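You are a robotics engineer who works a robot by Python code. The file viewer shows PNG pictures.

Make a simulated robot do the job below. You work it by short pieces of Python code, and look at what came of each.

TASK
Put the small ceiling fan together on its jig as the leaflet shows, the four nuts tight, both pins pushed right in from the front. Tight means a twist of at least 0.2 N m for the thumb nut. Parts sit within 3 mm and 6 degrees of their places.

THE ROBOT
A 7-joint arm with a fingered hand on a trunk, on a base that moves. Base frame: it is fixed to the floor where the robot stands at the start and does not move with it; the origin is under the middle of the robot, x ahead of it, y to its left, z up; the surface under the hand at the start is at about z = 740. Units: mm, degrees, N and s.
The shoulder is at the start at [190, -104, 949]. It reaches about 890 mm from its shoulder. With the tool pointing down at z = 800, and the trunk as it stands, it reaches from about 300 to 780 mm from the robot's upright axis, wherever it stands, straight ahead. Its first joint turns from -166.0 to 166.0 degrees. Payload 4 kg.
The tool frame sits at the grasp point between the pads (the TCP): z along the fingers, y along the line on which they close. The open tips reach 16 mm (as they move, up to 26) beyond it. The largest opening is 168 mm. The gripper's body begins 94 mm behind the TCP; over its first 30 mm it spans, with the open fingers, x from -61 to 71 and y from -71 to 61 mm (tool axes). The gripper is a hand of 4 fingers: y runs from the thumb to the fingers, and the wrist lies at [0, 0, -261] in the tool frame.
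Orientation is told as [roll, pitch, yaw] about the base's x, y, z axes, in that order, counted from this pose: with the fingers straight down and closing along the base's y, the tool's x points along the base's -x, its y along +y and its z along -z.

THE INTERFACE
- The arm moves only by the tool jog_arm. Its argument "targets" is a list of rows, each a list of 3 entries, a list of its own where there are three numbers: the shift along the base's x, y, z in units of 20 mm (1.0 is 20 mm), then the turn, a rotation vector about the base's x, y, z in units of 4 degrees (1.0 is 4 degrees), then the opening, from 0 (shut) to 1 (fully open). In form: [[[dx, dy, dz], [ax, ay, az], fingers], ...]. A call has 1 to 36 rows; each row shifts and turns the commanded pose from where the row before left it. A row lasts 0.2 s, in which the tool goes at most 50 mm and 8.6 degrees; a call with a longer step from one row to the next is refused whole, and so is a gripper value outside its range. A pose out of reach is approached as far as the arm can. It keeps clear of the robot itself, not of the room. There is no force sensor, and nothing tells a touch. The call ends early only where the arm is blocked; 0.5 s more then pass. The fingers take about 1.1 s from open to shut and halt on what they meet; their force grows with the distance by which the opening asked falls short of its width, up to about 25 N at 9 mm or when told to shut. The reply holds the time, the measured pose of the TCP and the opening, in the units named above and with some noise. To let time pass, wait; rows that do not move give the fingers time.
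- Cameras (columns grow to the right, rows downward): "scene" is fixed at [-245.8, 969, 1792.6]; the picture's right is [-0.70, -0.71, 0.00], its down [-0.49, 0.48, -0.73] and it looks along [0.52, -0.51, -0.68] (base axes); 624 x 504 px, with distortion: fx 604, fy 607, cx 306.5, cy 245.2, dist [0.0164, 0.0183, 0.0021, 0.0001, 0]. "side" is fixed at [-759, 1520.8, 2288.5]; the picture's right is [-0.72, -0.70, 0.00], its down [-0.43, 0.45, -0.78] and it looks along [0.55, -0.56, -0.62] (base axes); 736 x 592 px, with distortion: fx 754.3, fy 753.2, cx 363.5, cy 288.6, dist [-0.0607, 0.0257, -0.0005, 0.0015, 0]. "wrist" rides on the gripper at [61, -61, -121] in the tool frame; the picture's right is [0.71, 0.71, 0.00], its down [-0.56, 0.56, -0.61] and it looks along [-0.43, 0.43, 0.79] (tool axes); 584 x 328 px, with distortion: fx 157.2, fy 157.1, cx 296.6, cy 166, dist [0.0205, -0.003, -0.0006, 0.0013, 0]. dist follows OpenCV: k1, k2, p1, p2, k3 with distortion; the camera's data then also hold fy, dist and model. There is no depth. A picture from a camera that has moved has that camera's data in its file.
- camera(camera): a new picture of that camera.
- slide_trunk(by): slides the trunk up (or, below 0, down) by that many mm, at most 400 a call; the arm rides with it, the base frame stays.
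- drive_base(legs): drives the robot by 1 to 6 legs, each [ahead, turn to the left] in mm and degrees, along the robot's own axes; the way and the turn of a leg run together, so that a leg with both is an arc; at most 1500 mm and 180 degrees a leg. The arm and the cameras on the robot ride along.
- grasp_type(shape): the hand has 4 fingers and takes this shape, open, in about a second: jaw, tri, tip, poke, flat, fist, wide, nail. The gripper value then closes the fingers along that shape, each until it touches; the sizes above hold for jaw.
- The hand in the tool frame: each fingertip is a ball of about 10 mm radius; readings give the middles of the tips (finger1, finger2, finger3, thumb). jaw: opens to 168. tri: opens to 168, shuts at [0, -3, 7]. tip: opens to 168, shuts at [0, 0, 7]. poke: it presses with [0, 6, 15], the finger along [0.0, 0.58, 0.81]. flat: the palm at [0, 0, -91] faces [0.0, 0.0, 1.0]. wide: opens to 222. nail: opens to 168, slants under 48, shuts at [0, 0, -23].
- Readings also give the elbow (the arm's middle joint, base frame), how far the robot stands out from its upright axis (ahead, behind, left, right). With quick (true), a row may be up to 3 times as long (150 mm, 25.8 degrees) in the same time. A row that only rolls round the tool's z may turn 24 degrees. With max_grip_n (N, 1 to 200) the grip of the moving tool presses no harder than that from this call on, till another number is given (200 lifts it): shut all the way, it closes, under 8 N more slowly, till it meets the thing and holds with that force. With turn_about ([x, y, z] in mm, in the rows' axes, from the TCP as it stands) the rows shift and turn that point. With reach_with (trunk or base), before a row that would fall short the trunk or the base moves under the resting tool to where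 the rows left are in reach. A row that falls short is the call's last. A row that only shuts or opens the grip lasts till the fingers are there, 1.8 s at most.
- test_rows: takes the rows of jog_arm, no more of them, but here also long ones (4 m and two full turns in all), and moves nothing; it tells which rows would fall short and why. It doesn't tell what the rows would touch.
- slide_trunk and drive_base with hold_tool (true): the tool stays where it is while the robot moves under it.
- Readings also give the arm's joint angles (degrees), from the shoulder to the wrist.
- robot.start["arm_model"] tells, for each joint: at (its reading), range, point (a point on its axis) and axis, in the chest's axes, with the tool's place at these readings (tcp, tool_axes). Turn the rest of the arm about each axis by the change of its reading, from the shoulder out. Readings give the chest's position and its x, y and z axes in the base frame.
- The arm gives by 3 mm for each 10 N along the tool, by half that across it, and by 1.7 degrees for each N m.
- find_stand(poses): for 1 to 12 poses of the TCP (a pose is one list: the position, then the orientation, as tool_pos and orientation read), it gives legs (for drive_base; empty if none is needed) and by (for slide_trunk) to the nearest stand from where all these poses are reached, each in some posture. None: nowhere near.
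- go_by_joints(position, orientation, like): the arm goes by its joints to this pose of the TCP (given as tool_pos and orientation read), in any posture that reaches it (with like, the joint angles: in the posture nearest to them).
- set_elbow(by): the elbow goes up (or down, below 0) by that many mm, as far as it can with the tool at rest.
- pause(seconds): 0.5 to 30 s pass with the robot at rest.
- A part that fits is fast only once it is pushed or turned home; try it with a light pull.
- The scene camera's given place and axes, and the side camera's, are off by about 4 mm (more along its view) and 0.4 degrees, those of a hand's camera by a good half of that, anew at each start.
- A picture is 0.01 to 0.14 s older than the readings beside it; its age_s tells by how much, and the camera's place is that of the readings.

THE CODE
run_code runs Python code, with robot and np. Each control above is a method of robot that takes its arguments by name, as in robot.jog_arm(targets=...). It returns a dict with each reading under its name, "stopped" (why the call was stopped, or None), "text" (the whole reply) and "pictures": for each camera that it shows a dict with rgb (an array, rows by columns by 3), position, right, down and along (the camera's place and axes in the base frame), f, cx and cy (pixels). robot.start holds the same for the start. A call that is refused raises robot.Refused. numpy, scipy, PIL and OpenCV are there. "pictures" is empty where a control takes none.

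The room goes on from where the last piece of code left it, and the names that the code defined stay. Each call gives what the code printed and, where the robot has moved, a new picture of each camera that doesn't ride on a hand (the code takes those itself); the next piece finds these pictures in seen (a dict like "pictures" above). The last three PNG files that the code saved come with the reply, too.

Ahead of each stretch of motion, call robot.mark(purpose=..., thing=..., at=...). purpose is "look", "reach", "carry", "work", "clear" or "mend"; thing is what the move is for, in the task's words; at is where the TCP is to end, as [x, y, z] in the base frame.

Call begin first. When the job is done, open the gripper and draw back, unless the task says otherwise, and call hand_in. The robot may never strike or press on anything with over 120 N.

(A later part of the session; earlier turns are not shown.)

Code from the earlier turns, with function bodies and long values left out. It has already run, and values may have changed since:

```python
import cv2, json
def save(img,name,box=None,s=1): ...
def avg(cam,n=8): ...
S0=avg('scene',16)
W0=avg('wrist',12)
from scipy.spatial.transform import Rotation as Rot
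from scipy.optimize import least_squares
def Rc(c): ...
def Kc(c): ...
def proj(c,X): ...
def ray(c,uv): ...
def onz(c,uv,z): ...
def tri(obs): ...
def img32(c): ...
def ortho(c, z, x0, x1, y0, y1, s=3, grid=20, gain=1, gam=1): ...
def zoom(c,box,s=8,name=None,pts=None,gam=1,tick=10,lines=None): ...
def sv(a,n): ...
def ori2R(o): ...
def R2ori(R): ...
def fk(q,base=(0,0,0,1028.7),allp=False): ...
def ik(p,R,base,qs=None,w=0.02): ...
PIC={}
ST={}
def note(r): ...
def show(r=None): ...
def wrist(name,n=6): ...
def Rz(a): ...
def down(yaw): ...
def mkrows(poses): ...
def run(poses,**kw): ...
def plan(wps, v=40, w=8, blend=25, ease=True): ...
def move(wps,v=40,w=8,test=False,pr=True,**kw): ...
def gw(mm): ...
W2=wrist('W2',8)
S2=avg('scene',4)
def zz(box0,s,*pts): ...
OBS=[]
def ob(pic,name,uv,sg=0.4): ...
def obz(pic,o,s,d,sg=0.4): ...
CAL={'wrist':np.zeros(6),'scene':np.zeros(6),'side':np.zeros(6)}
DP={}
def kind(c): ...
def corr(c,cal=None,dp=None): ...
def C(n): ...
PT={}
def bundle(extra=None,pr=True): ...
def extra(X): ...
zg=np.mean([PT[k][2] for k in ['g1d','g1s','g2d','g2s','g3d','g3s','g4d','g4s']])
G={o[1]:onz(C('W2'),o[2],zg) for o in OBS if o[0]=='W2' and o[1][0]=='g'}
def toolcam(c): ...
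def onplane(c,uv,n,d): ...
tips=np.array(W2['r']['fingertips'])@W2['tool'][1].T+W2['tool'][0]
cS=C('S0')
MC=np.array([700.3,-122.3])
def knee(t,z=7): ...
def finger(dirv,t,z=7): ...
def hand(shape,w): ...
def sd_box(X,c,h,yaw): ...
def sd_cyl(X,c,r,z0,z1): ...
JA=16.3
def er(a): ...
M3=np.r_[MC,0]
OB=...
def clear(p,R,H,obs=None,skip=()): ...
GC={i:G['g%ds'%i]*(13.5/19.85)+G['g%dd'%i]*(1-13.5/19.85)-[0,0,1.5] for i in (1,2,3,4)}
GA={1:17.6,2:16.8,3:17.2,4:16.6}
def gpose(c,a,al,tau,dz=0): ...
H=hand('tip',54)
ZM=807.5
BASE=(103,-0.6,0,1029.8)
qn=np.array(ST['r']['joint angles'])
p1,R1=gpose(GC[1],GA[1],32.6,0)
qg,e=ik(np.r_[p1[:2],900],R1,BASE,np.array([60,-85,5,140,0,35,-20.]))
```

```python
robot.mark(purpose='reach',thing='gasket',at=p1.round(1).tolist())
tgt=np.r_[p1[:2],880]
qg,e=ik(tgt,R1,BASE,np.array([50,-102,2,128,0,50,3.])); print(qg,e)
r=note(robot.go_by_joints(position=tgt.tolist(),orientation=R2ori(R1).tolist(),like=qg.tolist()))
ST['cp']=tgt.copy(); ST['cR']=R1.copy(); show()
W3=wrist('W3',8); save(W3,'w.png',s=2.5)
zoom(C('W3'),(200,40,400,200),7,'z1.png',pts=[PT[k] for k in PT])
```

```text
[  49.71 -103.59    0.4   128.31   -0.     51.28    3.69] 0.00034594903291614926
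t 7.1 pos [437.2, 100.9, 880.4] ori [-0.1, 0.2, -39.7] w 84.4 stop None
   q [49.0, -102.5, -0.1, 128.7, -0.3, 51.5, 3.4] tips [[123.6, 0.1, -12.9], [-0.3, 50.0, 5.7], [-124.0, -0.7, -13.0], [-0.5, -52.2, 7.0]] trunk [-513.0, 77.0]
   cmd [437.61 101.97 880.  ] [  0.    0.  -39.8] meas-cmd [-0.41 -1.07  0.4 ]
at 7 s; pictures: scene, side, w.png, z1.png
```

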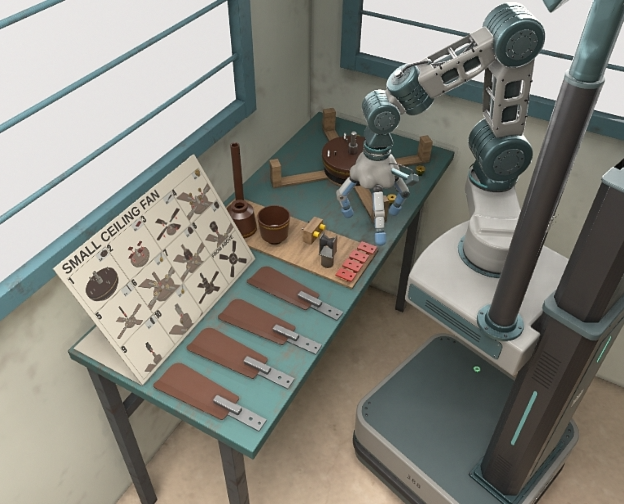

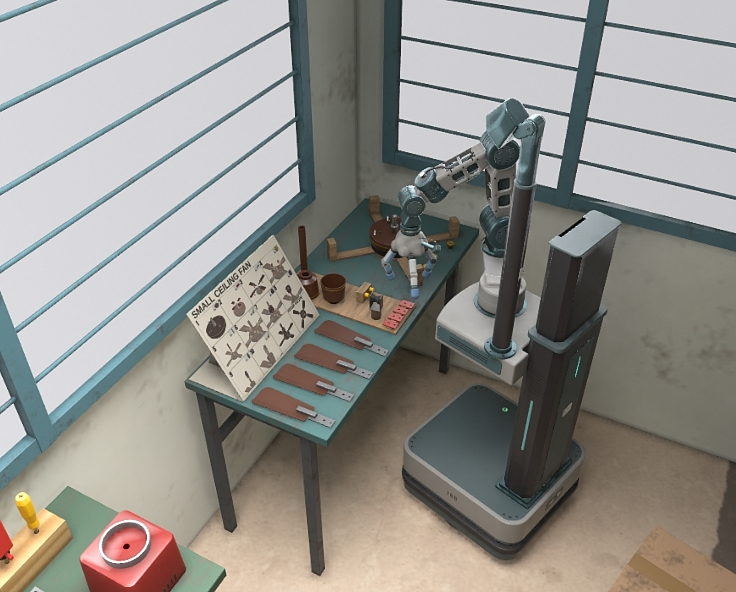

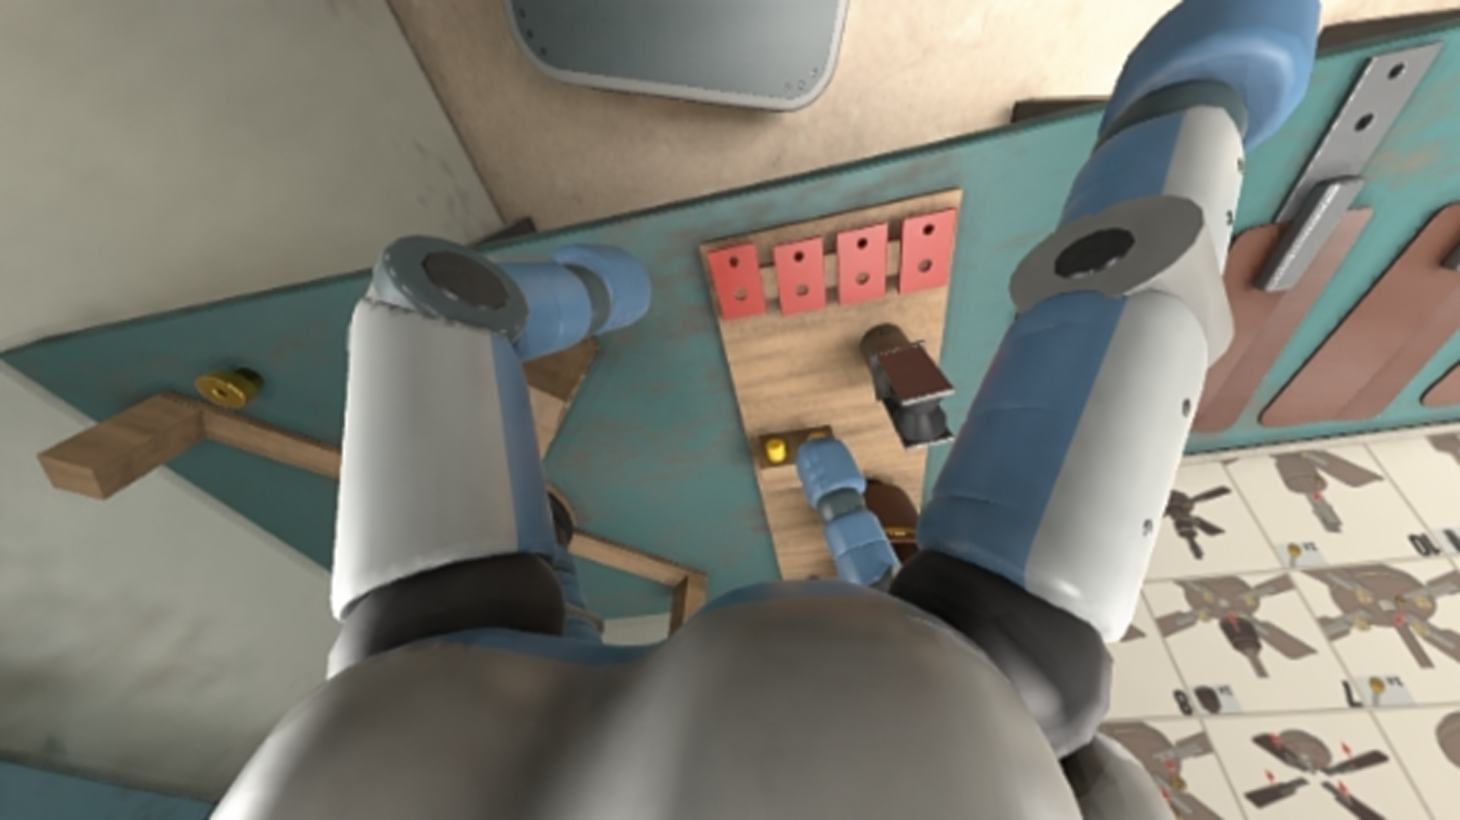

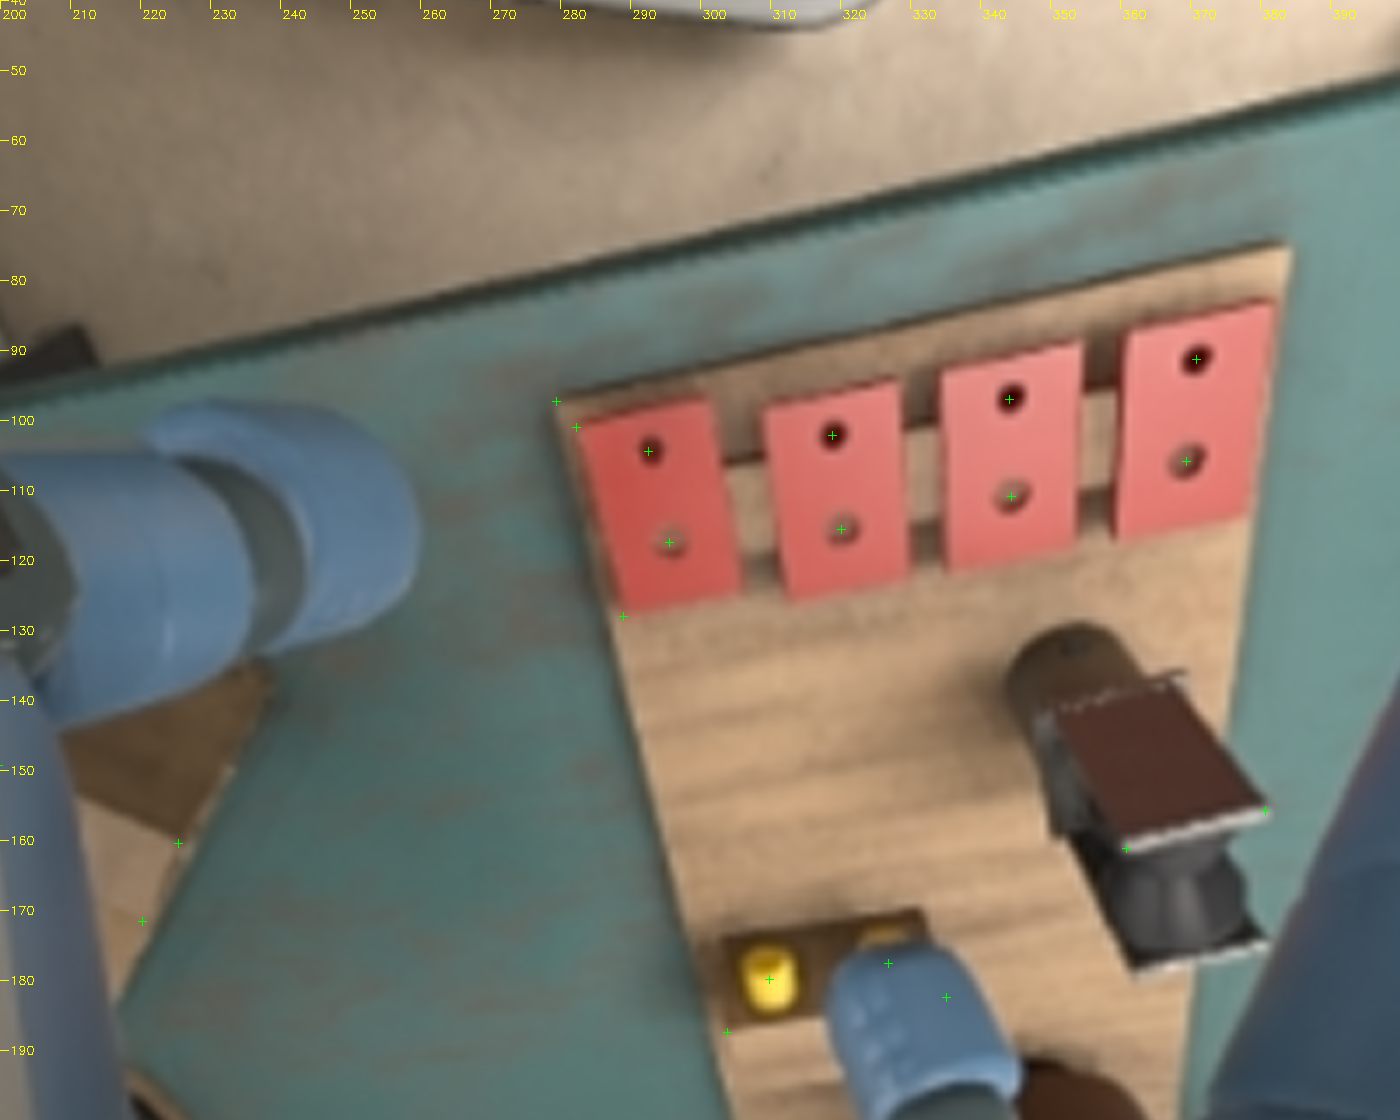

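```python
obz('W3',(200,40),7,dict(g1d=(652,450),g1s=(672,541),g2d=(833,435),g2s=(843,529),g3d=(1011,398),g3s=(1011,496),g4d=(1197,359),g4s=(1187,461),pin1=(770,979),shFR=(1124,847),shFL=(1270,813),shBR=(1134,972),shBL=(1270,943)),0.3)
bundle(extra,pr=False); print(CAL['wrist'],DP['W3'])
for k in ['shFR','shFL','pin1','g1d','g1s','g4d']: print(k,PT[k])
zs=(PT['shFR'][2]+PT['shFL'][2])/2
print(onz(C('W3'),zz((200,40),7,(1134,972),(1270,943)),zs))
def sample(c,X):
    uv=proj(c,X).astype(np.float32); sh=uv.shape[:-1]
    return cv2.remap(img32(c),uv.reshape(1,-1,2)[...,0],uv.reshape(1,-1,2)[...,1],cv2.INTER_CUBIC).reshape(sh+(3,))
def redness(a): return (a[...,0]-a[...,1])/(a[...,0]+a[...,1]+20)
def edge_fit(c,P0,N,fun,L=3):
    # for points P0 with outward normals N: offset of the half-level crossing
    s=np.linspace(-L,L,49); v=fun(sample(c,P0[:,None]+N[:,None]*s[None,:,None])); o=[]
    for x in v:
        a,b=x[:6].mean(),x[-6:].mean(); o.append(-L+2*L*np.clip((x-b)/(a-b+1e-9),0,1).mean())
    return np.array(o)
def rect_fit(c,cen,a,L=42,Wd=27,it=3,fun=lambda x:x[...,0]-x[...,1]):
    cen=np.array(cen,float)
    for _ in range(it):
        e1,e2=er(a),er(a+90); t=np.linspace(-.36,.36,9); res={}
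        for nm,n,u,h,l in (('far',e1,e2,L/2,Wd),('near',-e1,e2,L/2,Wd),('l',e2,e1,Wd/2,L),('r',-e2,e1,Wd/2,L)):
            res[nm]=edge_fit(c,cen+h*n+np.outer(t*l,u),np.tile(n,(9,1)),fun)
        m={k:np.median(v) for k,v in res.items()}
        sl=(np.polyfit(t*L,res['l'],1)[0]-np.polyfit(t*L,res['r'],1)[0])/2
        cen=cen+e1*(m['far']-m['near'])/2+e2*(m['l']-m['r'])/2; L+=m['far']+m['near']; Wd+=m['l']+m['r']; a+=np.degrees(sl)
    return cen,a,L,Wd
ZG=np.mean([PT[k][2] for k in ['g1d','g1s','g2d','g2s','g3d','g3s','g4d','g4s']])
for i in (1,2,3,4):
    for n in ('W2','W3'):
        if (i,n)==(4,'W2'): continue
        o=rect_fit(C(n),np.r_[GC[i][:2],ZG],GA[i]); print(i,n,o[0],np.round(o[1:],2))
    GC[i]=o[0]-[0,0,1.2]; GA[i]=o[1]
def gobs(i): return lambda X:sd_box(X,GC[i],np.array([21.2,13.7,1.5]),GA[i])
def hand_tips(shape,w):
    return hand(shape,w)
for i,als in ((1,(22,24,26,28,30,32)),(2,(-18,-20,-22,-24,-26,-28)),(3,(-24,-26,-28,-30,-32)),(4,(24,26,28,30,32))):
    O=dict(OB); O.update({'g%d'%j:gobs(j) for j in (1,2,3,4) if j!=i})
    for al in als:
        w=max(2*(21.2+9.2)/np.cos(np.radians(min(abs(al),24.2)))-18.4,0) if abs(al)<24.2 else 50
        print(i,al,round(w,1),[min(clear(*gpose(GC[i],GA[i],al,tau,1),hand('tip',ww),O,skip=('tray',))[0] for ww in (w,w+7)) for tau in (-8,0,8)])
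```

```text
[ 1.39  0.92  1.78  0.26 -0.29  0.17] [ 0.01 -0.1   0.03  0.01  0.   -0.  ]
shFR [464.53 189.49 837.75]
shFL [454.12 211.36 838.24]
pin1 [556.56 142.16 779.45]
g1d [424.74  98.15 763.53]
g1s [443.54 104.24 763.72]
g4d [397.34 204.33 763.57]
[[494.03 201.67 837.99]
 [484.08 225.13 837.99]]
1 W2 [437.17 101.92 763.66] [17.07 43.63 28.36]
1 W3 [437.22 102.01 763.66] [17.61 42.75 28.02]
2 W2 [430.79 138.99 763.66] [16.73 43.24 28.68]
2 W3 [430.61 139.16 763.66] [16.74 42.5  27.97]
3 W2 [420.49 173.37 763.66] [16.72 43.14 28.9 ]
3 W3 [420.42 173.46 763.66] [16.45 42.8  28.01]
4 W3 [410.07 208.03 763.66] [16.81 42.79 28.6 ]
1 22 47.2 [(np.float64(-0.9), 'post1'), (np.float64(-2.3), 'post1'), (np.float64(-2.9), 'post1')]
1 24 48.2 [(np.float64(1.2), 'g2'), (np.float64(1.5), 'g2'), (np.float64(1.1), 'post1')]
1 26 50 [(np.float64(0.4), 'g2'), (np.float64(0.4), 'g2'), (np.float64(0.4), 'g2')]
1 28 50 [(np.float64(-0.8), 'g2'), (np.float64(-0.8), 'g2'), (np.float64(-0.8), 'g2')]
1 30 50 [(np.float64(-2.0), 'g2'), (np.float64(-2.0), 'g2'), (np.float64(-2.0), 'g2')]
1 32 50 [(np.float64(-3.2), 'g2'), (np.float64(-3.2), 'g2'), (np.float64(-3.2), 'g2')]
2 -18 45.5 [(np.float64(6.1), 'g3'), (np.float64(6.1), 'g3'), (np.float64(6.1), 'g3')]
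2 -20 46.3 [(np.float64(5.2), 'g3'), (np.float64(5.2), 'g3'), (np.float64(5.2), 'g3')]
2 -22 47.2 [(np.float64(4.3), 'g3'), (np.float64(4.3), 'g3'), (np.float64(4.3), 'g3')]
2 -24 48.2 [(np.float64(2.7), 'shackle'), (np.float64(2.6), 'shackle'), (np.float64(3.4), 'g3')]
2 -26 50 [(np.float64(0.0), 'shackle'), (np.float64(-0.1), 'shackle'), (np.float64(1.5), 'shackle')]
2 -28 50 [(np.float64(-2.7), 'shackle'), (np.float64(-2.8), 'shackle'), (np.float64(-1.1), 'shackle')]
3 -24 48.2 [(np.float64(1.4), 'shackle'), (np.float64(3.2), 'g2'), (np.float64(3.2), 'g2')]
3 -26 50 [(np.float64(2.5), 'g2'), (np.float64(2.5), 'g2'), (np.float64(2.5), 'g2')]
3 -28 50 [(np.float64(1.5), 'g2'), (np.float64(1.5), 'g2'), (np.float64(1.5), 'g2')]
3 -30 50 [(np.float64(0.4), 'g2'), (np.float64(0.4), 'g2'), (np.float64(0.4), 'g2')]
3 -32 50 [(np.float64(-0.6), 'g2'), (np.float64(-0.6), 'g2'), (np.float64(-0.6), 'g2')]
4 24 48.2 [(np.float64(3.4), 'g3'), (np.float64(3.4), 'g3'), (np.float64(3.4), 'g3')]
4 26 50 [(np.float64(2.7), 'g3'), (np.float64(2.7), 'g3'), (np.float64(2.7), 'g3')]
4 28 50 [(np.float64(1.6), 'g3'), (np.float64(1.6), 'g3'), (np.float64(1.6), 'g3')]
4 30 50 [(np.float64(0.6), 'g3'), (np.float64(0.6), 'g3'), (np.float64(0.6), 'g3')]
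4 32 50 [(np.float64(-0.5), 'g3'), (np.float64(-0.5), 'g3'), (np.float64(-0.5), 'g3')]
at 7 s; pictures: none, as the robot has not moved
```

```python
OB['shackle']=lambda X:np.minimum(sd_box(X,np.array([474.2,206.9,792]),np.array([17,12.8,46]),23),sd_box(X,np.array([474.2,206.9,767]),np.array([17,16,20]),23))
OB['motor']=lambda X:sd_cyl(X,MC,90,740,ZM)
def pathclear(ps,shape,O=None,skip=()):
    return min(clear(p,R,hand(shape,g*168),O,skip)[0]+(i,) for i,(p,R,g) in enumerate(ps))
def go(wps,v=40,w=8,shape=None,O=None,skip=(),minc=1.5,pr=True,**kw):
    ps=plan(wps,v,w)
    if shape:
        c=pathclear(plan(wps,np.array(v)/3,w/3),shape,O,skip); print('clearance',c)
        if c[0]<minc: raise RuntimeError('too close')
    k=max(1,int(np.ceil(len(ps)/36))); q=ps[::-1][::k][::-1]
    t=robot.test_rows(targets=mkrows(q))['text']
    if 'fall short: row' in t or 'would fall short' in t.split('\n')[0] and 'none' not in t.split('\n')[0].lower():
        raise RuntimeError(t)
    r=run(ps,**kw)
    if pr: show(r)
    return r
O2=dict(OB); O2.update({'g%d'%j:gobs(j) for j in (1,3,4)})
p2,R2=gpose(GC[2],GA[2],-17,-11,1.0)
print(p2,R2ori(R2),clear(p2,R2,hand('tip',53),O2)[:4])
print(clear(*gpose(M3+65.5*er(-28.5)+[0,0,ZM+11],-28.5,-17,-11,1),hand('tip',53))[:4])
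robot.mark(purpose='reach',thing='gasket',at=p2.round(1).tolist())
wp=[(p2+[0,0,92],R2,gw(60)),(p2+[0,0,17],None,gw(54))]
print(robot.test_rows(targets=mkrows(plan(wp)))['text'])
print(pathclear(plan(wp,10,3),'tip',O2))
```

```text
[430.61 140.5  770.33] [  0.   -11.   -90.26] [(np.float64(7.2), 'tray'), (np.float64(8.2), 'g3'), (np.float64(9.3), 'table'), (np.float64(11.4), 'shackle')]
[(np.float64(2.7), 'motor'), (np.float64(5.0), 'collar'), (np.float64(8.5), 'shaft'), (np.float64(17.2), 'stud3')]
every row is in reach
fingertips at the last pose, as now bent (base frame): [[431.0, 265.0, 777.0], [482.0, 139.0, 782.0], [430.0, 21.0, 824.0], [379.0, 139.0, 781.0]]
(np.float64(15.0), 'g3', 25)
at 7 s; pictures: scene, side
```

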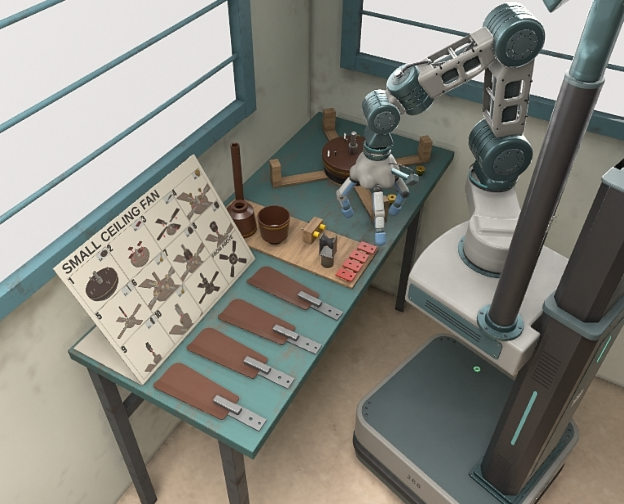

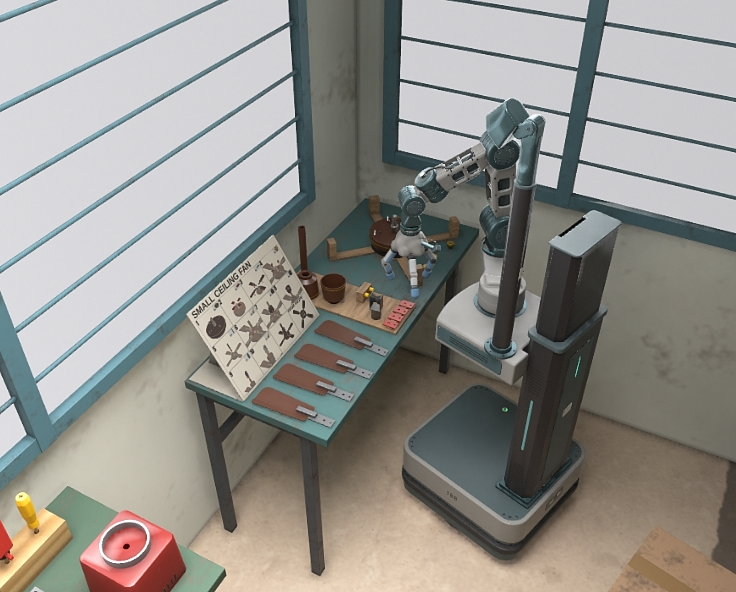

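```python
def go(wps,v=40,w=8,shape=None,O=None,skip=(),minc=1.5,pr=True,**kw):
    ps=plan(wps,v,w)
    if shape:
        c=pathclear(plan(wps,np.array(v)/3,w/3),shape,O,skip); print('clearance',c)
        if c[0]<minc: raise RuntimeError('too close')
    k=max(1,int(np.ceil(len(ps)/36))); q=ps[::-1][::k][::-1]
    t=robot.test_rows(targets=mkrows(q))['text']
    if not t.startswith('every row is in reach'): raise RuntimeError(t)
    r=run(ps,**kw)
    if pr: show(r)
    return r
p2,R2=gpose(GC[2],GA[2],-15.5,-11,1.0)
print(clear(*gpose(M3+65.5*er(-28.5)+[0,0,ZM+11],-28.5,-15.5,-11,1),hand('tip',53))[:4])
go([(p2+[0,0,92],R2,gw(60)),(p2+[0,0,17],None,gw(53))],v=[40,25],shape='tip',O=O2)
W4=wrist('W4',8)
def tipsw(r=None):
    r=r or ST['r']; return np.array(r['fingertips'])@ori2R(r['orientation']).T+np.array(r['tool_pos'])
zoom(C('W4'),(200,60,400,220),7,'z1.png',pts=[PT[k] for k in PT]+list(tipsw()))
for i in (1,2,3): print(rect_fit(C('W4'),np.r_[GC[i][:2],ZG],GA[i]),GC[i])
print(tipsw())
```

```text
[(np.float64(2.7), 'motor'), (np.float64(4.0), 'collar'), (np.float64(7.1), 'shaft'), (np.float64(17.1), 'stud3')]
clearance (np.float64(15.4), 'g3', 28)
t 9.8 pos [429.1, 142.1, 788.8] ori [0.0, -11.1, -88.7] w 53.2 stop None
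   q [38.6, -105.3, 22.1, 123.2, 6.5, 44.6, 61.4] tips [[123.6, 0.1, -12.9], [0.1, 35.8, 6.1], [-124.0, -0.7, -13.0], [-0.4, -36.0, 7.5]] trunk [-513.0, 77.0]
   cmd [430.58 140.5  787.33] [ -0.   -11.   -88.76] meas-cmd [-1.48  1.6   1.47]
(array([435.53, 103.83, 763.66]), np.float64(17.400608859897407), np.float32(43.47187), np.float32(30.358116)) [437.22 102.01 762.46]
(array([429.38, 140.41, 763.66]), np.float64(17.449632680519734), np.float32(42.886333), np.float32(29.102486)) [430.61 139.16 762.46]
(array([419.36, 174.35, 763.66]), np.float64(16.485662167459623), np.float32(42.48698), np.float32(28.105282)) [420.42 173.46 762.46]
[[426.39 265.84 777.66]
 [464.92 141.84 782.79]
 [431.1   22.94 825.43]
 [393.15 139.45 781.52]]
at 10 s; pictures: scene, side, z1.png
```

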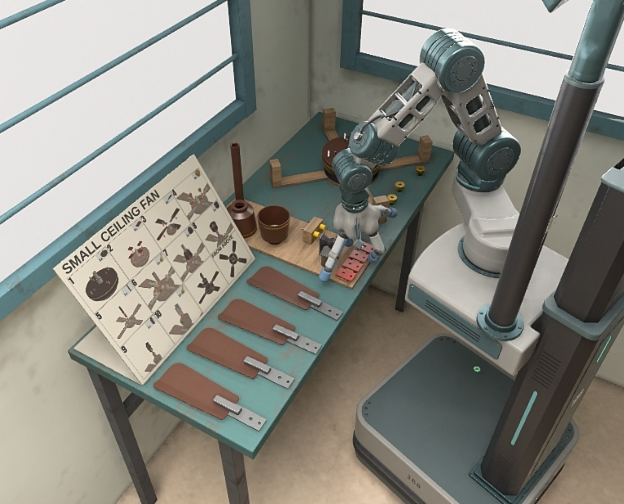

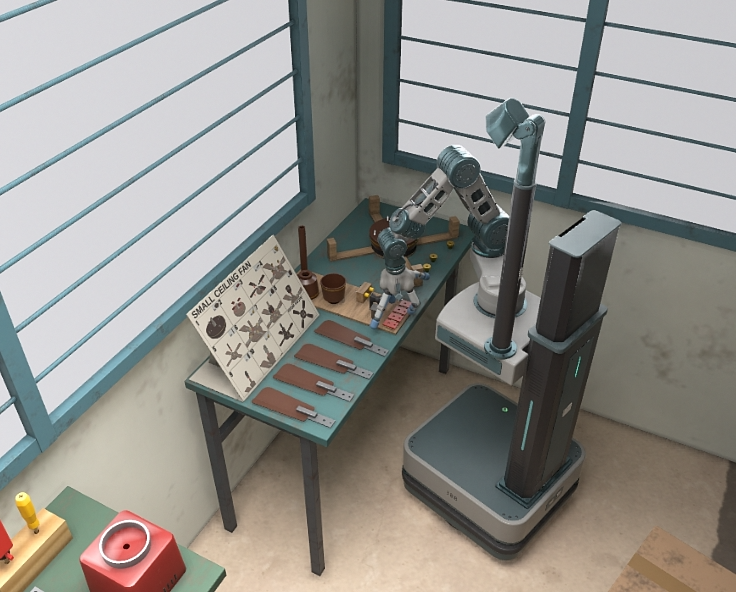

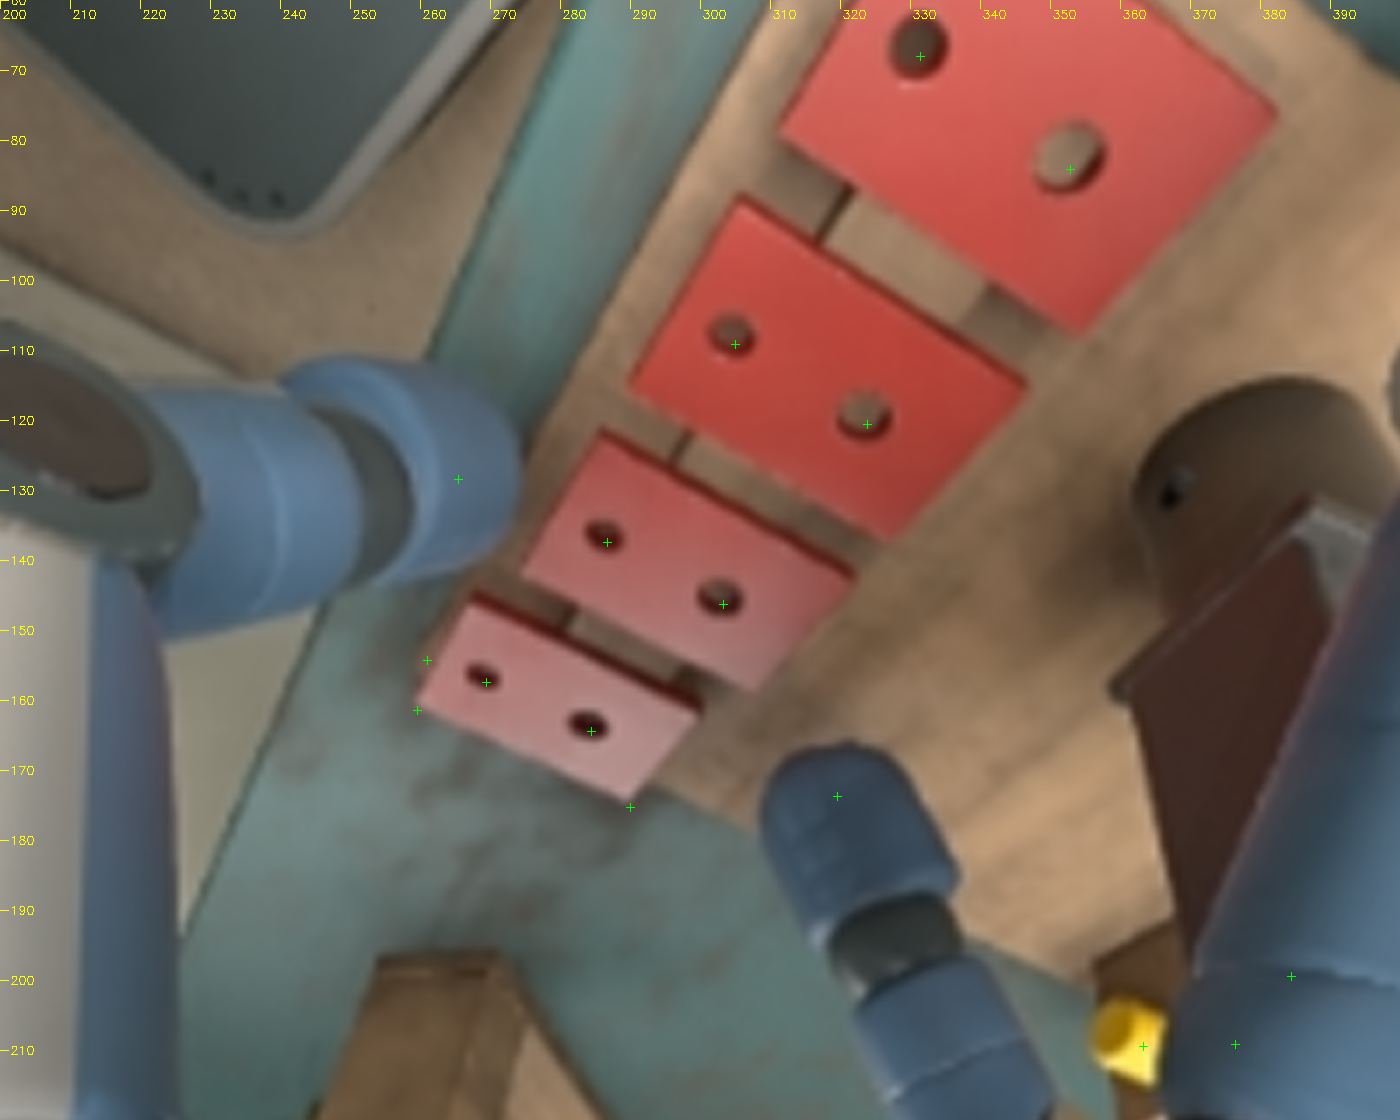

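```python
from scipy.ndimage import map_coordinates
def sample(c,X):
    uv=proj(c,X); im=img32(c)
    if 'spl' not in PIC.setdefault('_',{}): PIC['_']['spl']={}
    return np.stack([map_coordinates(im[...,k],[uv[...,1],uv[...,0]],order=3,mode='nearest') for k in range(3)],-1)
def edge_peak(c,P0,N,L=1.6):
    s=np.linspace(-L,L,33); v=sample(c,P0[:,None]+N[:,None]*s[None,:,None]); g=np.linalg.norm(np.diff(v,axis=1),axis=2); sm=(s[1:]+s[:-1])/2
    w=np.maximum(g-0.6*g.max(1,keepdims=True),0); return (w*sm).sum(1)/(w.sum(1)+1e-9),g.max(1)
def circ_fit(c,cen,r,L=1.6,angs=None,it=3,fixr=False,B=None):
    cen=np.array(cen,float); angs=np.arange(0,360,15) if angs is None else np.array(angs)
    B=np.eye(3)[:2] if B is None else B
    N2=np.c_[np.cos(np.radians(angs)),np.sin(np.radians(angs))]; N=N2@B
    for _ in range(it):
        o,g=edge_peak(c,cen+r*N,N,L); A=np.c_[N2,np.ones(len(N))][:,:2 if fixr else 3]
        s=least_squares(lambda x:(A@x-o),np.zeros(A.shape[1]),loss='soft_l1',f_scale=.15); x=s.x
        cen=cen+x[:2]@B; r+=0 if fixr else x[2]
    return cen,r,np.sqrt((s.fun**2).mean())
def autoob(n,names,rad,sg=.2,pr=True):
    for k,r in zip(names,rad):
        c=C(n); uv=proj(c,PT[k])
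        if not(8<uv[0]<576 and 6<uv[1]<322): continue
        X,rr,e=circ_fit(c,PT[k],r,L=2.0)
        if pr: print(n,k,(X-PT[k])[:2],round(rr,2),round(e,2))
        OBS[:]=[o for o in OBS if not(o[0]==n and o[1]==k)]; ob(n,k,proj(c,X),sg)
GN=['g%d%s'%(i,t) for i in (1,2,3,4) for t in 'ds']; GR=[3,3.7]*4
for n in ('W2','W3','W4'): autoob(n,GN,GR)
bundle(extra)
EXT=[]
def ext_update():
    global Ecam,Rcam
    L=[(c['tool'][1].T@(c['position']-c['tool'][0]),Rc(c)@c['tool'][1]) for n,c in PIC.items() if n[0]=='W']
    Ecam=np.mean([l[0] for l in L],0); Rcam=Rot.from_matrix([l[1] for l in L]).mean().as_matrix()
ext_update(); print(Ecam,Rcam*100)
Ecam=np.array([61,-61,-121.]); 
def truetool(n):
    c=corr(PIC[n],np.zeros(6),DP.get(n)); R=Rc(c).T@Rcam; return c['position']-R@Ecam,R
for n in('W3','W4'):
    p,R=truetool(n); print(n,p,R2ori(R),'cmd',PIC[n]['cmd'][0],'read',PIC[n]['tool'][0],'cam only',PIC[n]['position']-R@Ecam)
for k in GN: print(k,PT[k])
```

```text
W2 g1d [ 0.05 -0.19] 2.69 0.09
W2 g1s [ 0.15 -0.27] 3.93 0.17
W2 g2d [0.04 0.03] 2.64 0.08
W2 g2s [ 0.01 -0.1 ] 3.75 0.09
W2 g3d [-0.02 -0.08] 2.76 0.08
W2 g3s [-0.01 -0.05] 3.74 0.1
W2 g4d [ 0.07 -0.09] 2.76 0.11
W2 g4s [-0.04  0.01] 3.74 0.14
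W3 g1d [-0.02  0.09] 2.59 0.18
W3 g1s [0.05 0.31] 3.45 0.2
W3 g2d [ 0.09 -0.01] 2.53 0.09
W3 g2s [0.18 0.17] 3.52 0.17
W3 g3d [-0.09 -0.03] 2.58 0.07
W3 g3s [-0.02 -0.1 ] 3.77 0.21
W3 g4d [ 0.18 -0.23] 2.61 0.12
W3 g4s [ 0.05 -0.19] 3.64 0.15
W4 g1d [-1.2   0.48] 2.78 0.23
W4 g1s [-1.31  0.69] 3.32 0.09
W4 g2d [-1.03  0.47] 2.7 0.11
W4 g2s [-1.38  0.48] 3.49 0.08
W4 g3d [-1.1   0.37] 2.79 0.16
W4 g3s [-1.38  0.46] 3.25 0.18
W4 g4d [-0.77  0.28] 2.93 0.08
W4 g4s [-1.21  0.6 ] 3.36 0.14
{'wrist': array([ 1.92,  0.56,  1.61,  0.26, -0.3 ,  0.13]), 'scene': array([ -1.62,   0.94, -11.03,   0.36,   0.31,   0.47]), 'side': array([-0.44, -0.04, -0.81, -0.07,  0.16, -0.07])}
D0 rms 0.16 None []
S0 rms 0.29 None [('shFR', array([ 0.1, -1.6]))]
W0 rms 0.19 [-0.06  0.17  0.07  0.   -0.   -0.05] []
W1 rms 0.09 [-0.05 -0.05 -0.19 -0.01 -0.    0.  ] []
W2 rms 0.1 [ 0.05 -0.05 -0.11  0.01  0.01  0.05] []
W3 rms 0.12 [-0.19 -0.09  0.1   0.   -0.02 -0.  ] []
W4 rms 0.07 [ 0.26 -0.06  0.11  0.    0.02 -0.02] []
[  60.8   -60.42 -120.7 ] [[ 70.69  70.73  -0.04]
 [-55.82  55.75 -61.45]
 [-43.44  43.46  78.9 ]]
W3 [437.49 102.18 879.82] [ -0.06   0.2  -39.68] cmd [437.61 101.97 880.  ] read [437.2 100.9 880.4] cam only [437.68 102.26 879.72]
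W4 [429.43 140.38 787.97] [  0.05 -11.03 -88.84] cmd [430.58 140.5  787.33] read [429.1 142.1 788.8] cam only [429.18 140.44 787.86]
g1d [424.22  98.79 762.88]
g1s [443.13 104.96 762.99]
g2d [417.57 136.17 763.01]
g2s [436.66 141.88 763.04]
g3d [407.21 170.59 762.99]
g3s [426.3  176.44 762.96]
g4d [397.01 205.15 762.99]
g4s [416.01 211.   762.91]
at 10 s; pictures: none, as the robot has not moved
```

```python
ZG=763.0
def gas(i):
    d=PT['g%ds'%i]-PT['g%dd'%i]; a=np.degrees(np.arctan2(d[1],d[0])); return np.r_[((PT['g%ds'%i]+PT['g%dd'%i])/2+3.5*er(a))[:2],ZG-1.2],a
for i in (1,2,3,4): GC[i],GA[i]=gas(i)
def err(n): return truetool(n)[0]-PIC[n]['cmd'][0]
p2,R2=gpose(GC[2],GA[2],-15.5,-11,0.8); pc=p2-err('W4'); print(pc)
go([(pc,R2,None)],v=9)
r=run([(pc,R2,0.0)],max_grip_n=7); show(r)
W5=wrist('W5',4)
robot.mark(purpose='carry',thing='gasket',at=[758,-154,826])
go([(pc+[0,0,25],None,None)],v=12)
W6=wrist('W6',6)
sv(np.hstack([zoom(C('W5'),(240,100,350,200),7),zoom(C('W6'),(240,100,350,200),7)]),'z1.png')
```

```text
[431.58 141.48 768.83]
t 10.8 pos [431.9, 142.4, 768.9] ori [0.0, -11.1, -88.7] w 53.2 stop None
   q [38.3, -104.6, 25.5, 123.2, 6.2, 41.2, 61.4] tips [[123.6, 0.1, -12.9], [0.1, 35.8, 6.1], [-124.1, -0.3, -12.0], [-0.4, -36.0, 7.5]] trunk [-513.0, 77.0]
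   cmd [431.58 141.48 768.83] [  0.   -11.   -88.84] meas-cmd [0.32 0.92 0.07]
t 12.2 pos [431.7, 142.3, 769.0] ori [0.0, -11.0, -88.7] w 41.4 stop None
   q [38.4, -104.6, 25.5, 123.3, 6.2, 41.1, 61.4] tips [[114.3, -0.2, -5.4], [0.2, 29.0, 6.2], [-113.6, 0.0, -4.9], [0.5, -28.5, 5.8]] trunk [-513.0, 77.0]
   cmd [431.58 141.48 768.83] [  0.   -11.   -88.84] meas-cmd [0.12 0.82 0.17]
t 13.3 pos [432.1, 142.6, 792.3] ori [0.0, -11.0, -88.7] w 36.0 stop None
   q [38.1, -104.5, 21.3, 123.0, 6.6, 45.5, 60.9] tips [[102.1, 0.6, 2.6], [0.1, 24.1, 4.6], [-98.0, -0.1, 5.4], [-0.3, -25.4, 5.7]] trunk [-513.0, 77.0]
   cmd [431.58 141.48 793.83] [  0.   -11.   -88.84] meas-cmd [ 0.52  1.12 -1.53]
at 13 s; pictures: scene, side, z1.png
```

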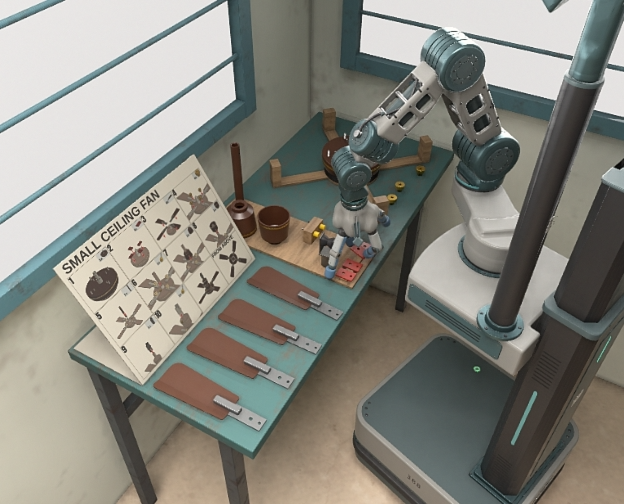

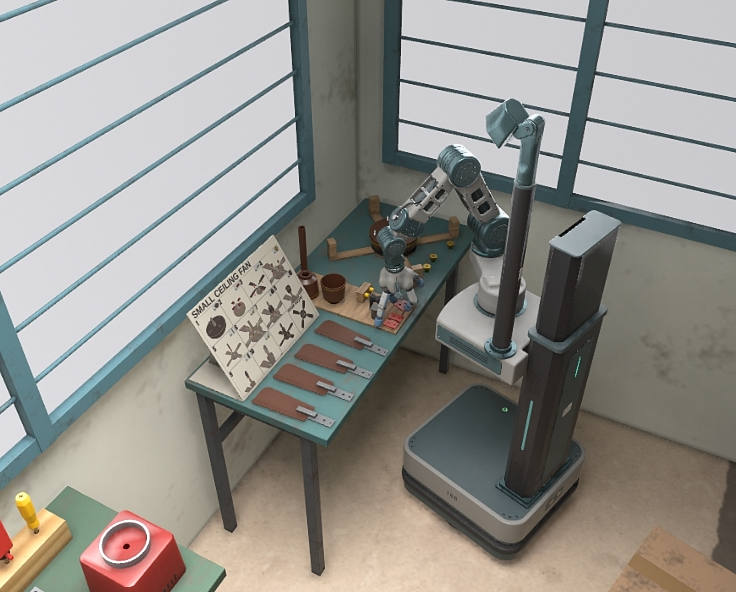

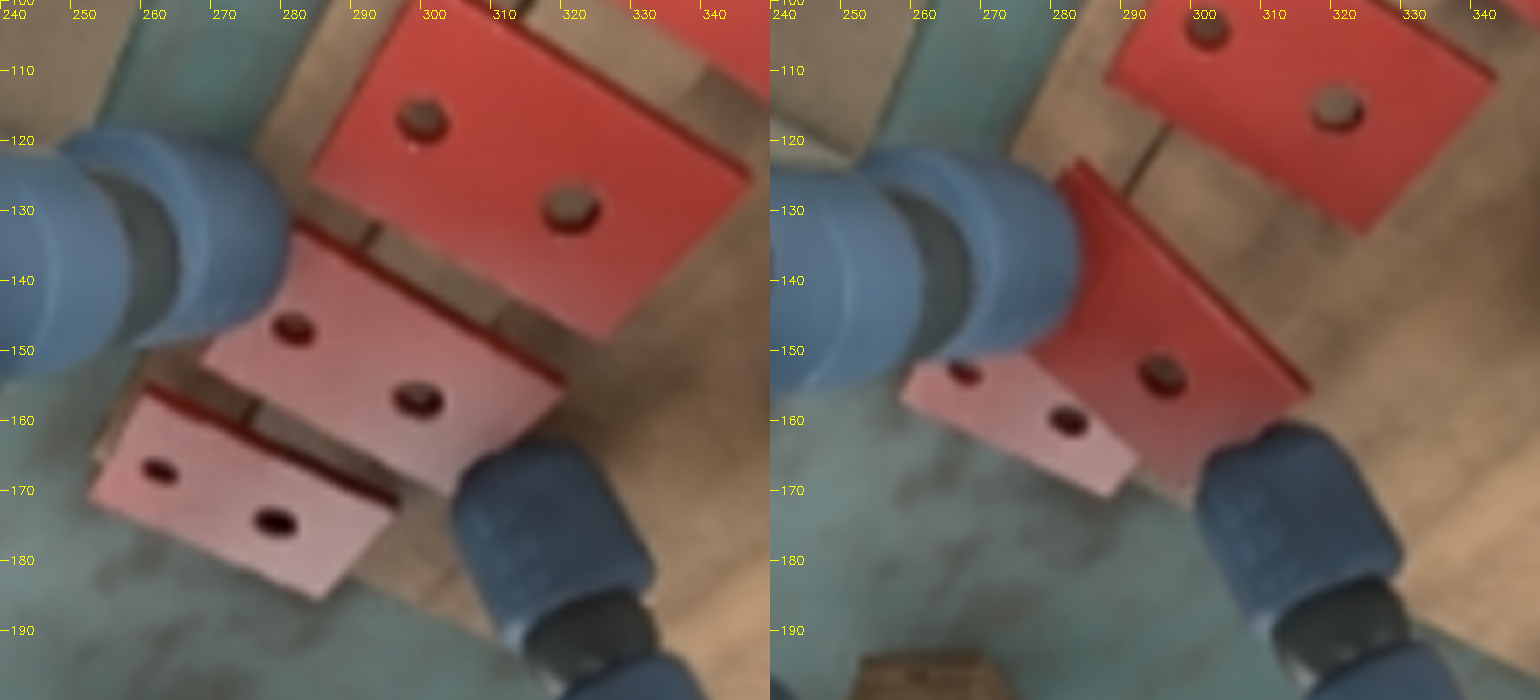

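```python
print(ST['r']['text'])
W7=wrist('W7',6); S7=avg('scene',6); D7=avg('side',6)
zoom(C('W7'),(250,105,340,195),12,'z1.png',gam=.7)
sv(np.hstack([zoom(corr(S7),(315,215,395,290),10,gam=.8),zoom(corr(D7),(365,275,425,350),10,gam=.8)]),'z2.png')
save(W7,'w.png',s=2.5)
```

```text
time_s: 13.3
tool_pos: [432.1, 142.6, 792.3]
orientation: [0.0, -11.0, -88.7]
grip_width: 36.0
shape: tip
fingertips: [[102.1, 0.6, 2.6], [0.1, 24.1, 4.6], [-98.0, -0.1, 5.4], [-0.3, -25.4, 5.7]]
joint angles: [38.1, -104.5, 21.3, 123.0, 6.6, 45.5, 60.9]
elbow: [341.4, 12.2, 1260.3]
joints allow a turn about the tool's z of: [120.0, -230.0]
trunk travel left (down, up): [-513.0, 77.0]
robot x, y, heading: [104.8, -1.2, 0.1]
stands out: [404.0, 255.0, 267.0, 267.0]
chest position: [101.5, 0.0, 1029.2]
chest axes: [[1.0, 0.0, -0.0001], [0.0, 1.0, -0.0001], [0.0001, 0.0001, 1.0]]
at 13 s; pictures: z1.png, z2.png, w.png
```

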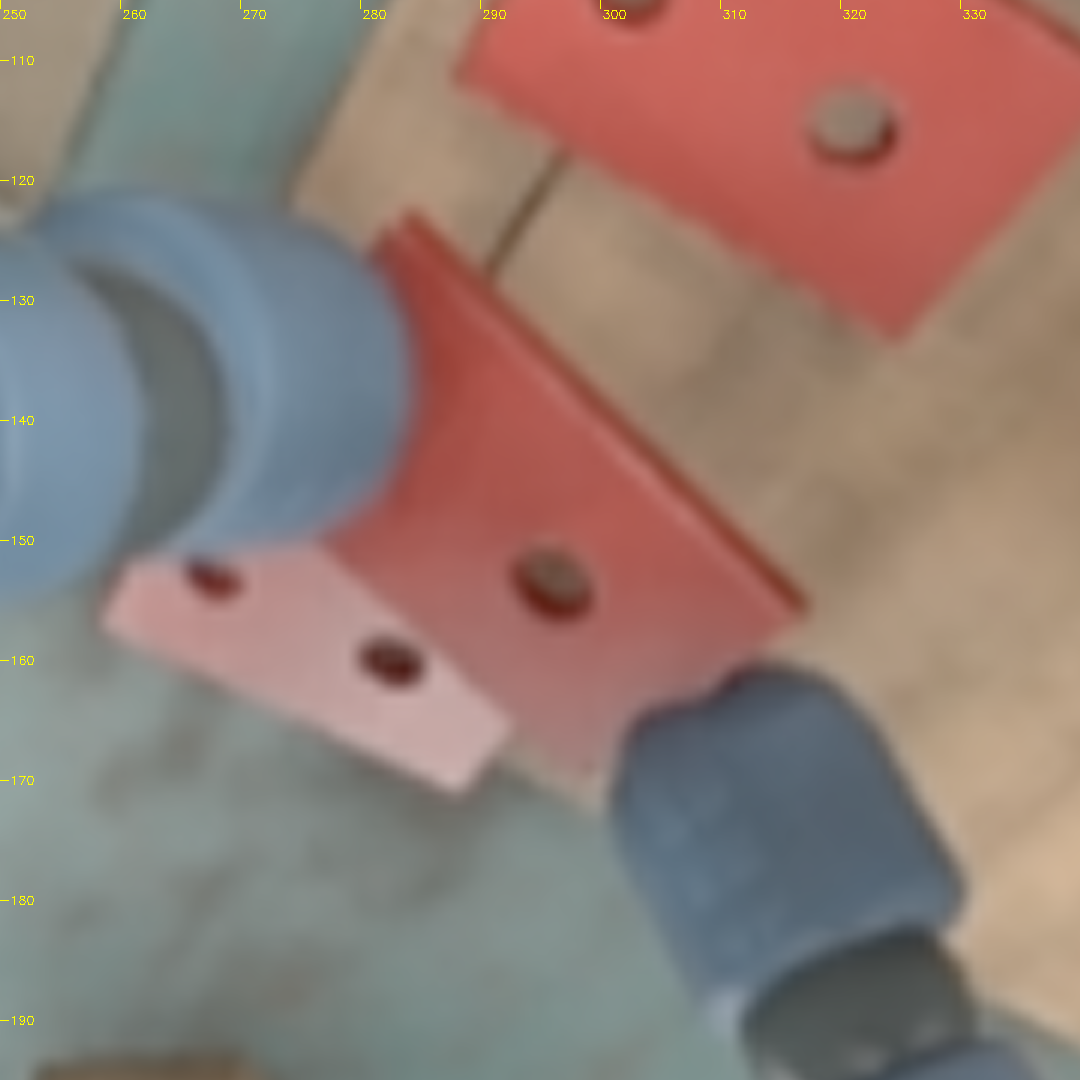

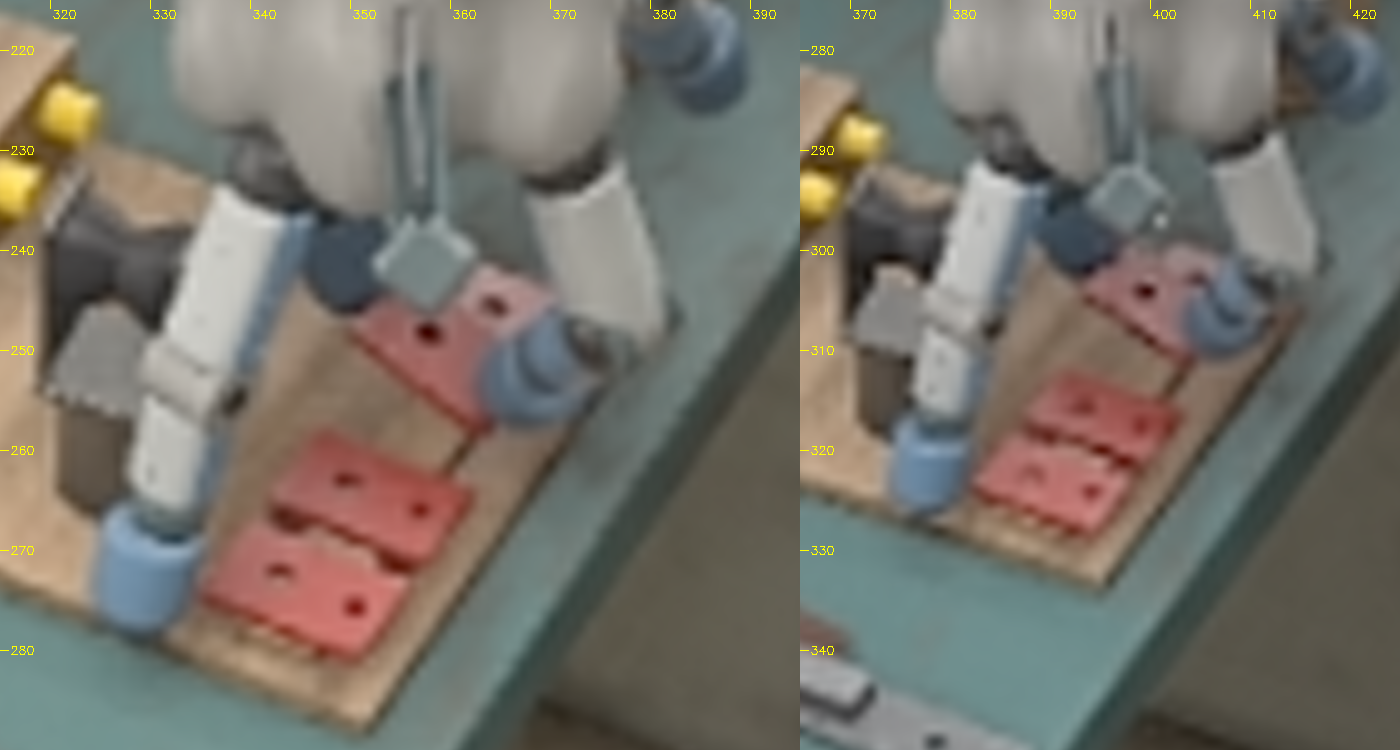

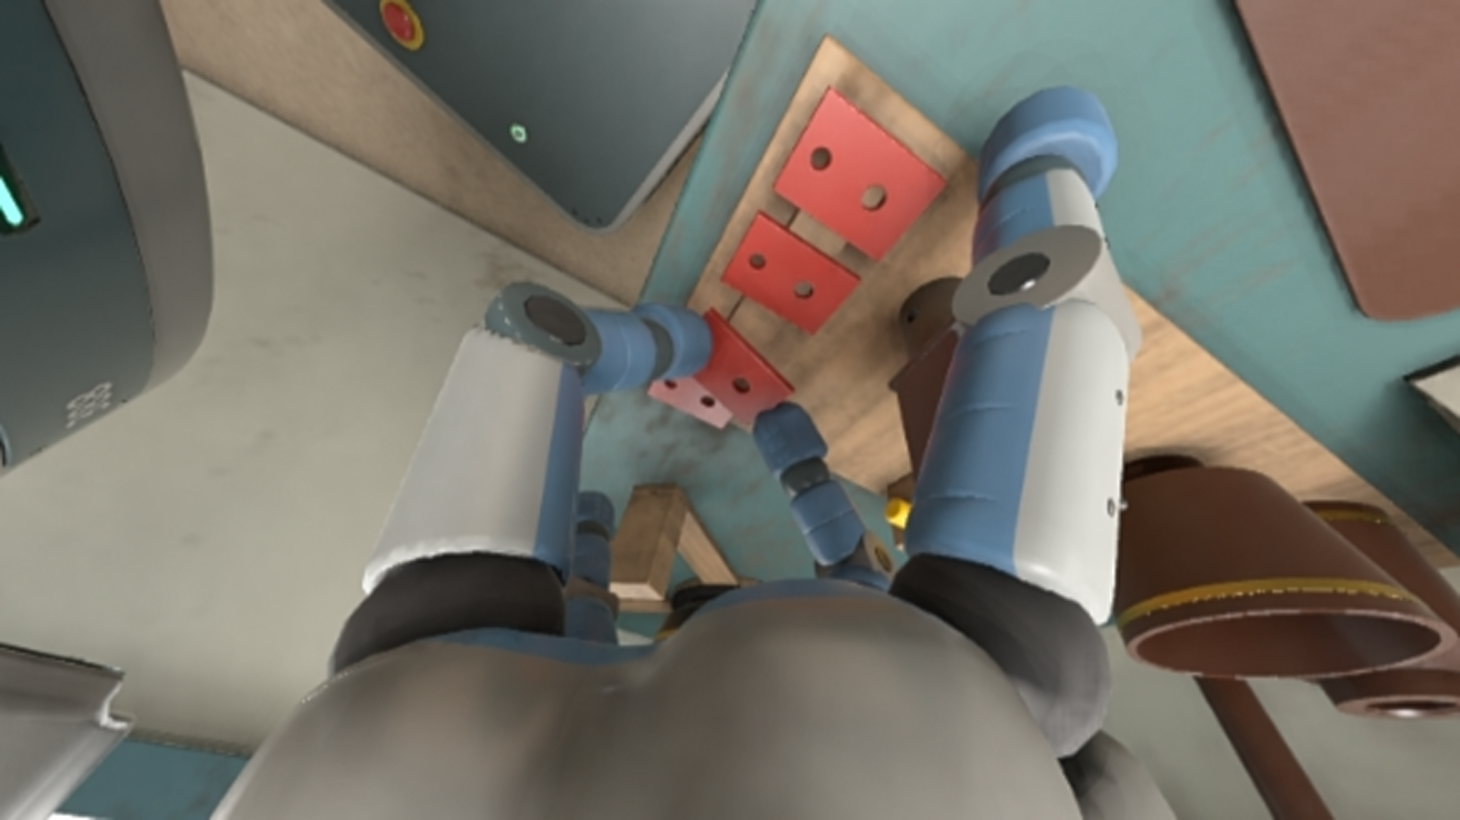

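```python
autoob('W7',['g3d','g3s','g4d','g4s','g1s'],[2.7,3.6,2.7,3.6,3.6]); bundle(extra,pr=False); print(DP['W7'])
cw=C('W7'); cs=corr(S7); cd=corr(D7)
pt,Rt=truetool('W7'); print(pt,R2ori(Rt))
for nm,a,b in [('stud',(296,153.6),(357.8,248.2)),('nl',(283.5,124),(363,258)),('fl',(316.5,156.5),(350,248))]:
    X,e=tri([(cw,a),(cs,b)]); print(nm,X,e,Rt.T@(X-pt))
print(tipsw())
loc=np.array([[6.5,0,0],[-21,14,0],[21,14,0],[21,-14,0],[0,-14,0]])
uv=np.array([(296,153.6),(283.3,124.3),(316.3,156.8),(299,170.3)])
def f(x):
    R=Rot.from_rotvec(x[3:]).as_matrix(); X=loc@R.T+x[:3]
    return np.r_[((proj(cw,X[:4])-uv)*np.array([[1],[1],[1],[.4]])).ravel(),(proj(cs,X[:3])-[(357.8,248.2),(363,258),(350,248)]).ravel()]
s=least_squares(f,[430,140,785,0,0,0]); R=Rot.from_rotvec(s.x[3:]).as_matrix(); print(s.x[:3],Rot.from_matrix(R).as_euler('xyz',degrees=True),s.fun)
print('tips in gasket frame',(tipsw()[[1,3]]-s.x[:3])@R)
```

```text
W7 g3d [0.6  0.77] 2.82 0.11
W7 g3s [0.19 1.01] 3.07 0.22
W7 g4d [0.43 0.72] 2.96 0.06
W7 g4s [0.14 0.87] 3.32 0.16
W7 g1s [0.6  0.49] 3.42 0.16
[-0.17 -0.42 -0.01  0.   -0.01  0.03]
[432.17 141.82 792.71] [ -0.03 -11.13 -88.75]
stud [434.46 140.63 783.65] [array([ 0.04, -0.01]), array([ 0.02, -0.  ])] [0.53 2.27 9.13]
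nl [405.64 152.69 778.99] [array([ 0.34, -0.11]), array([ 0.12, -0.05])] [ 13.88 -26.28  11.27]
fl [446.97 155.9  786.32] [array([-0.32, -0.49]), array([-0.14, -0.18])] [14.73 15.11  3.6 ]
[[430.44 242.32 770.27]
 [456.21 142.37 787.77]
 [434.21  45.39 805.7 ]
 [406.74 140.64 786.76]]
[428.21 140.09 782.34] [  2.32 -14.94   7.83] [ 0.2   0.08  0.06 -0.02 -0.04 -0.2  -0.33 -0.14 -0.05 -0.05  0.37  0.   -0.11 -0.47]
tips in gasket frame [[ 28.5   -1.64  -1.93]
 [-19.34   3.87   9.59]]
at 13 s; pictures: none, as the robot has not moved
```

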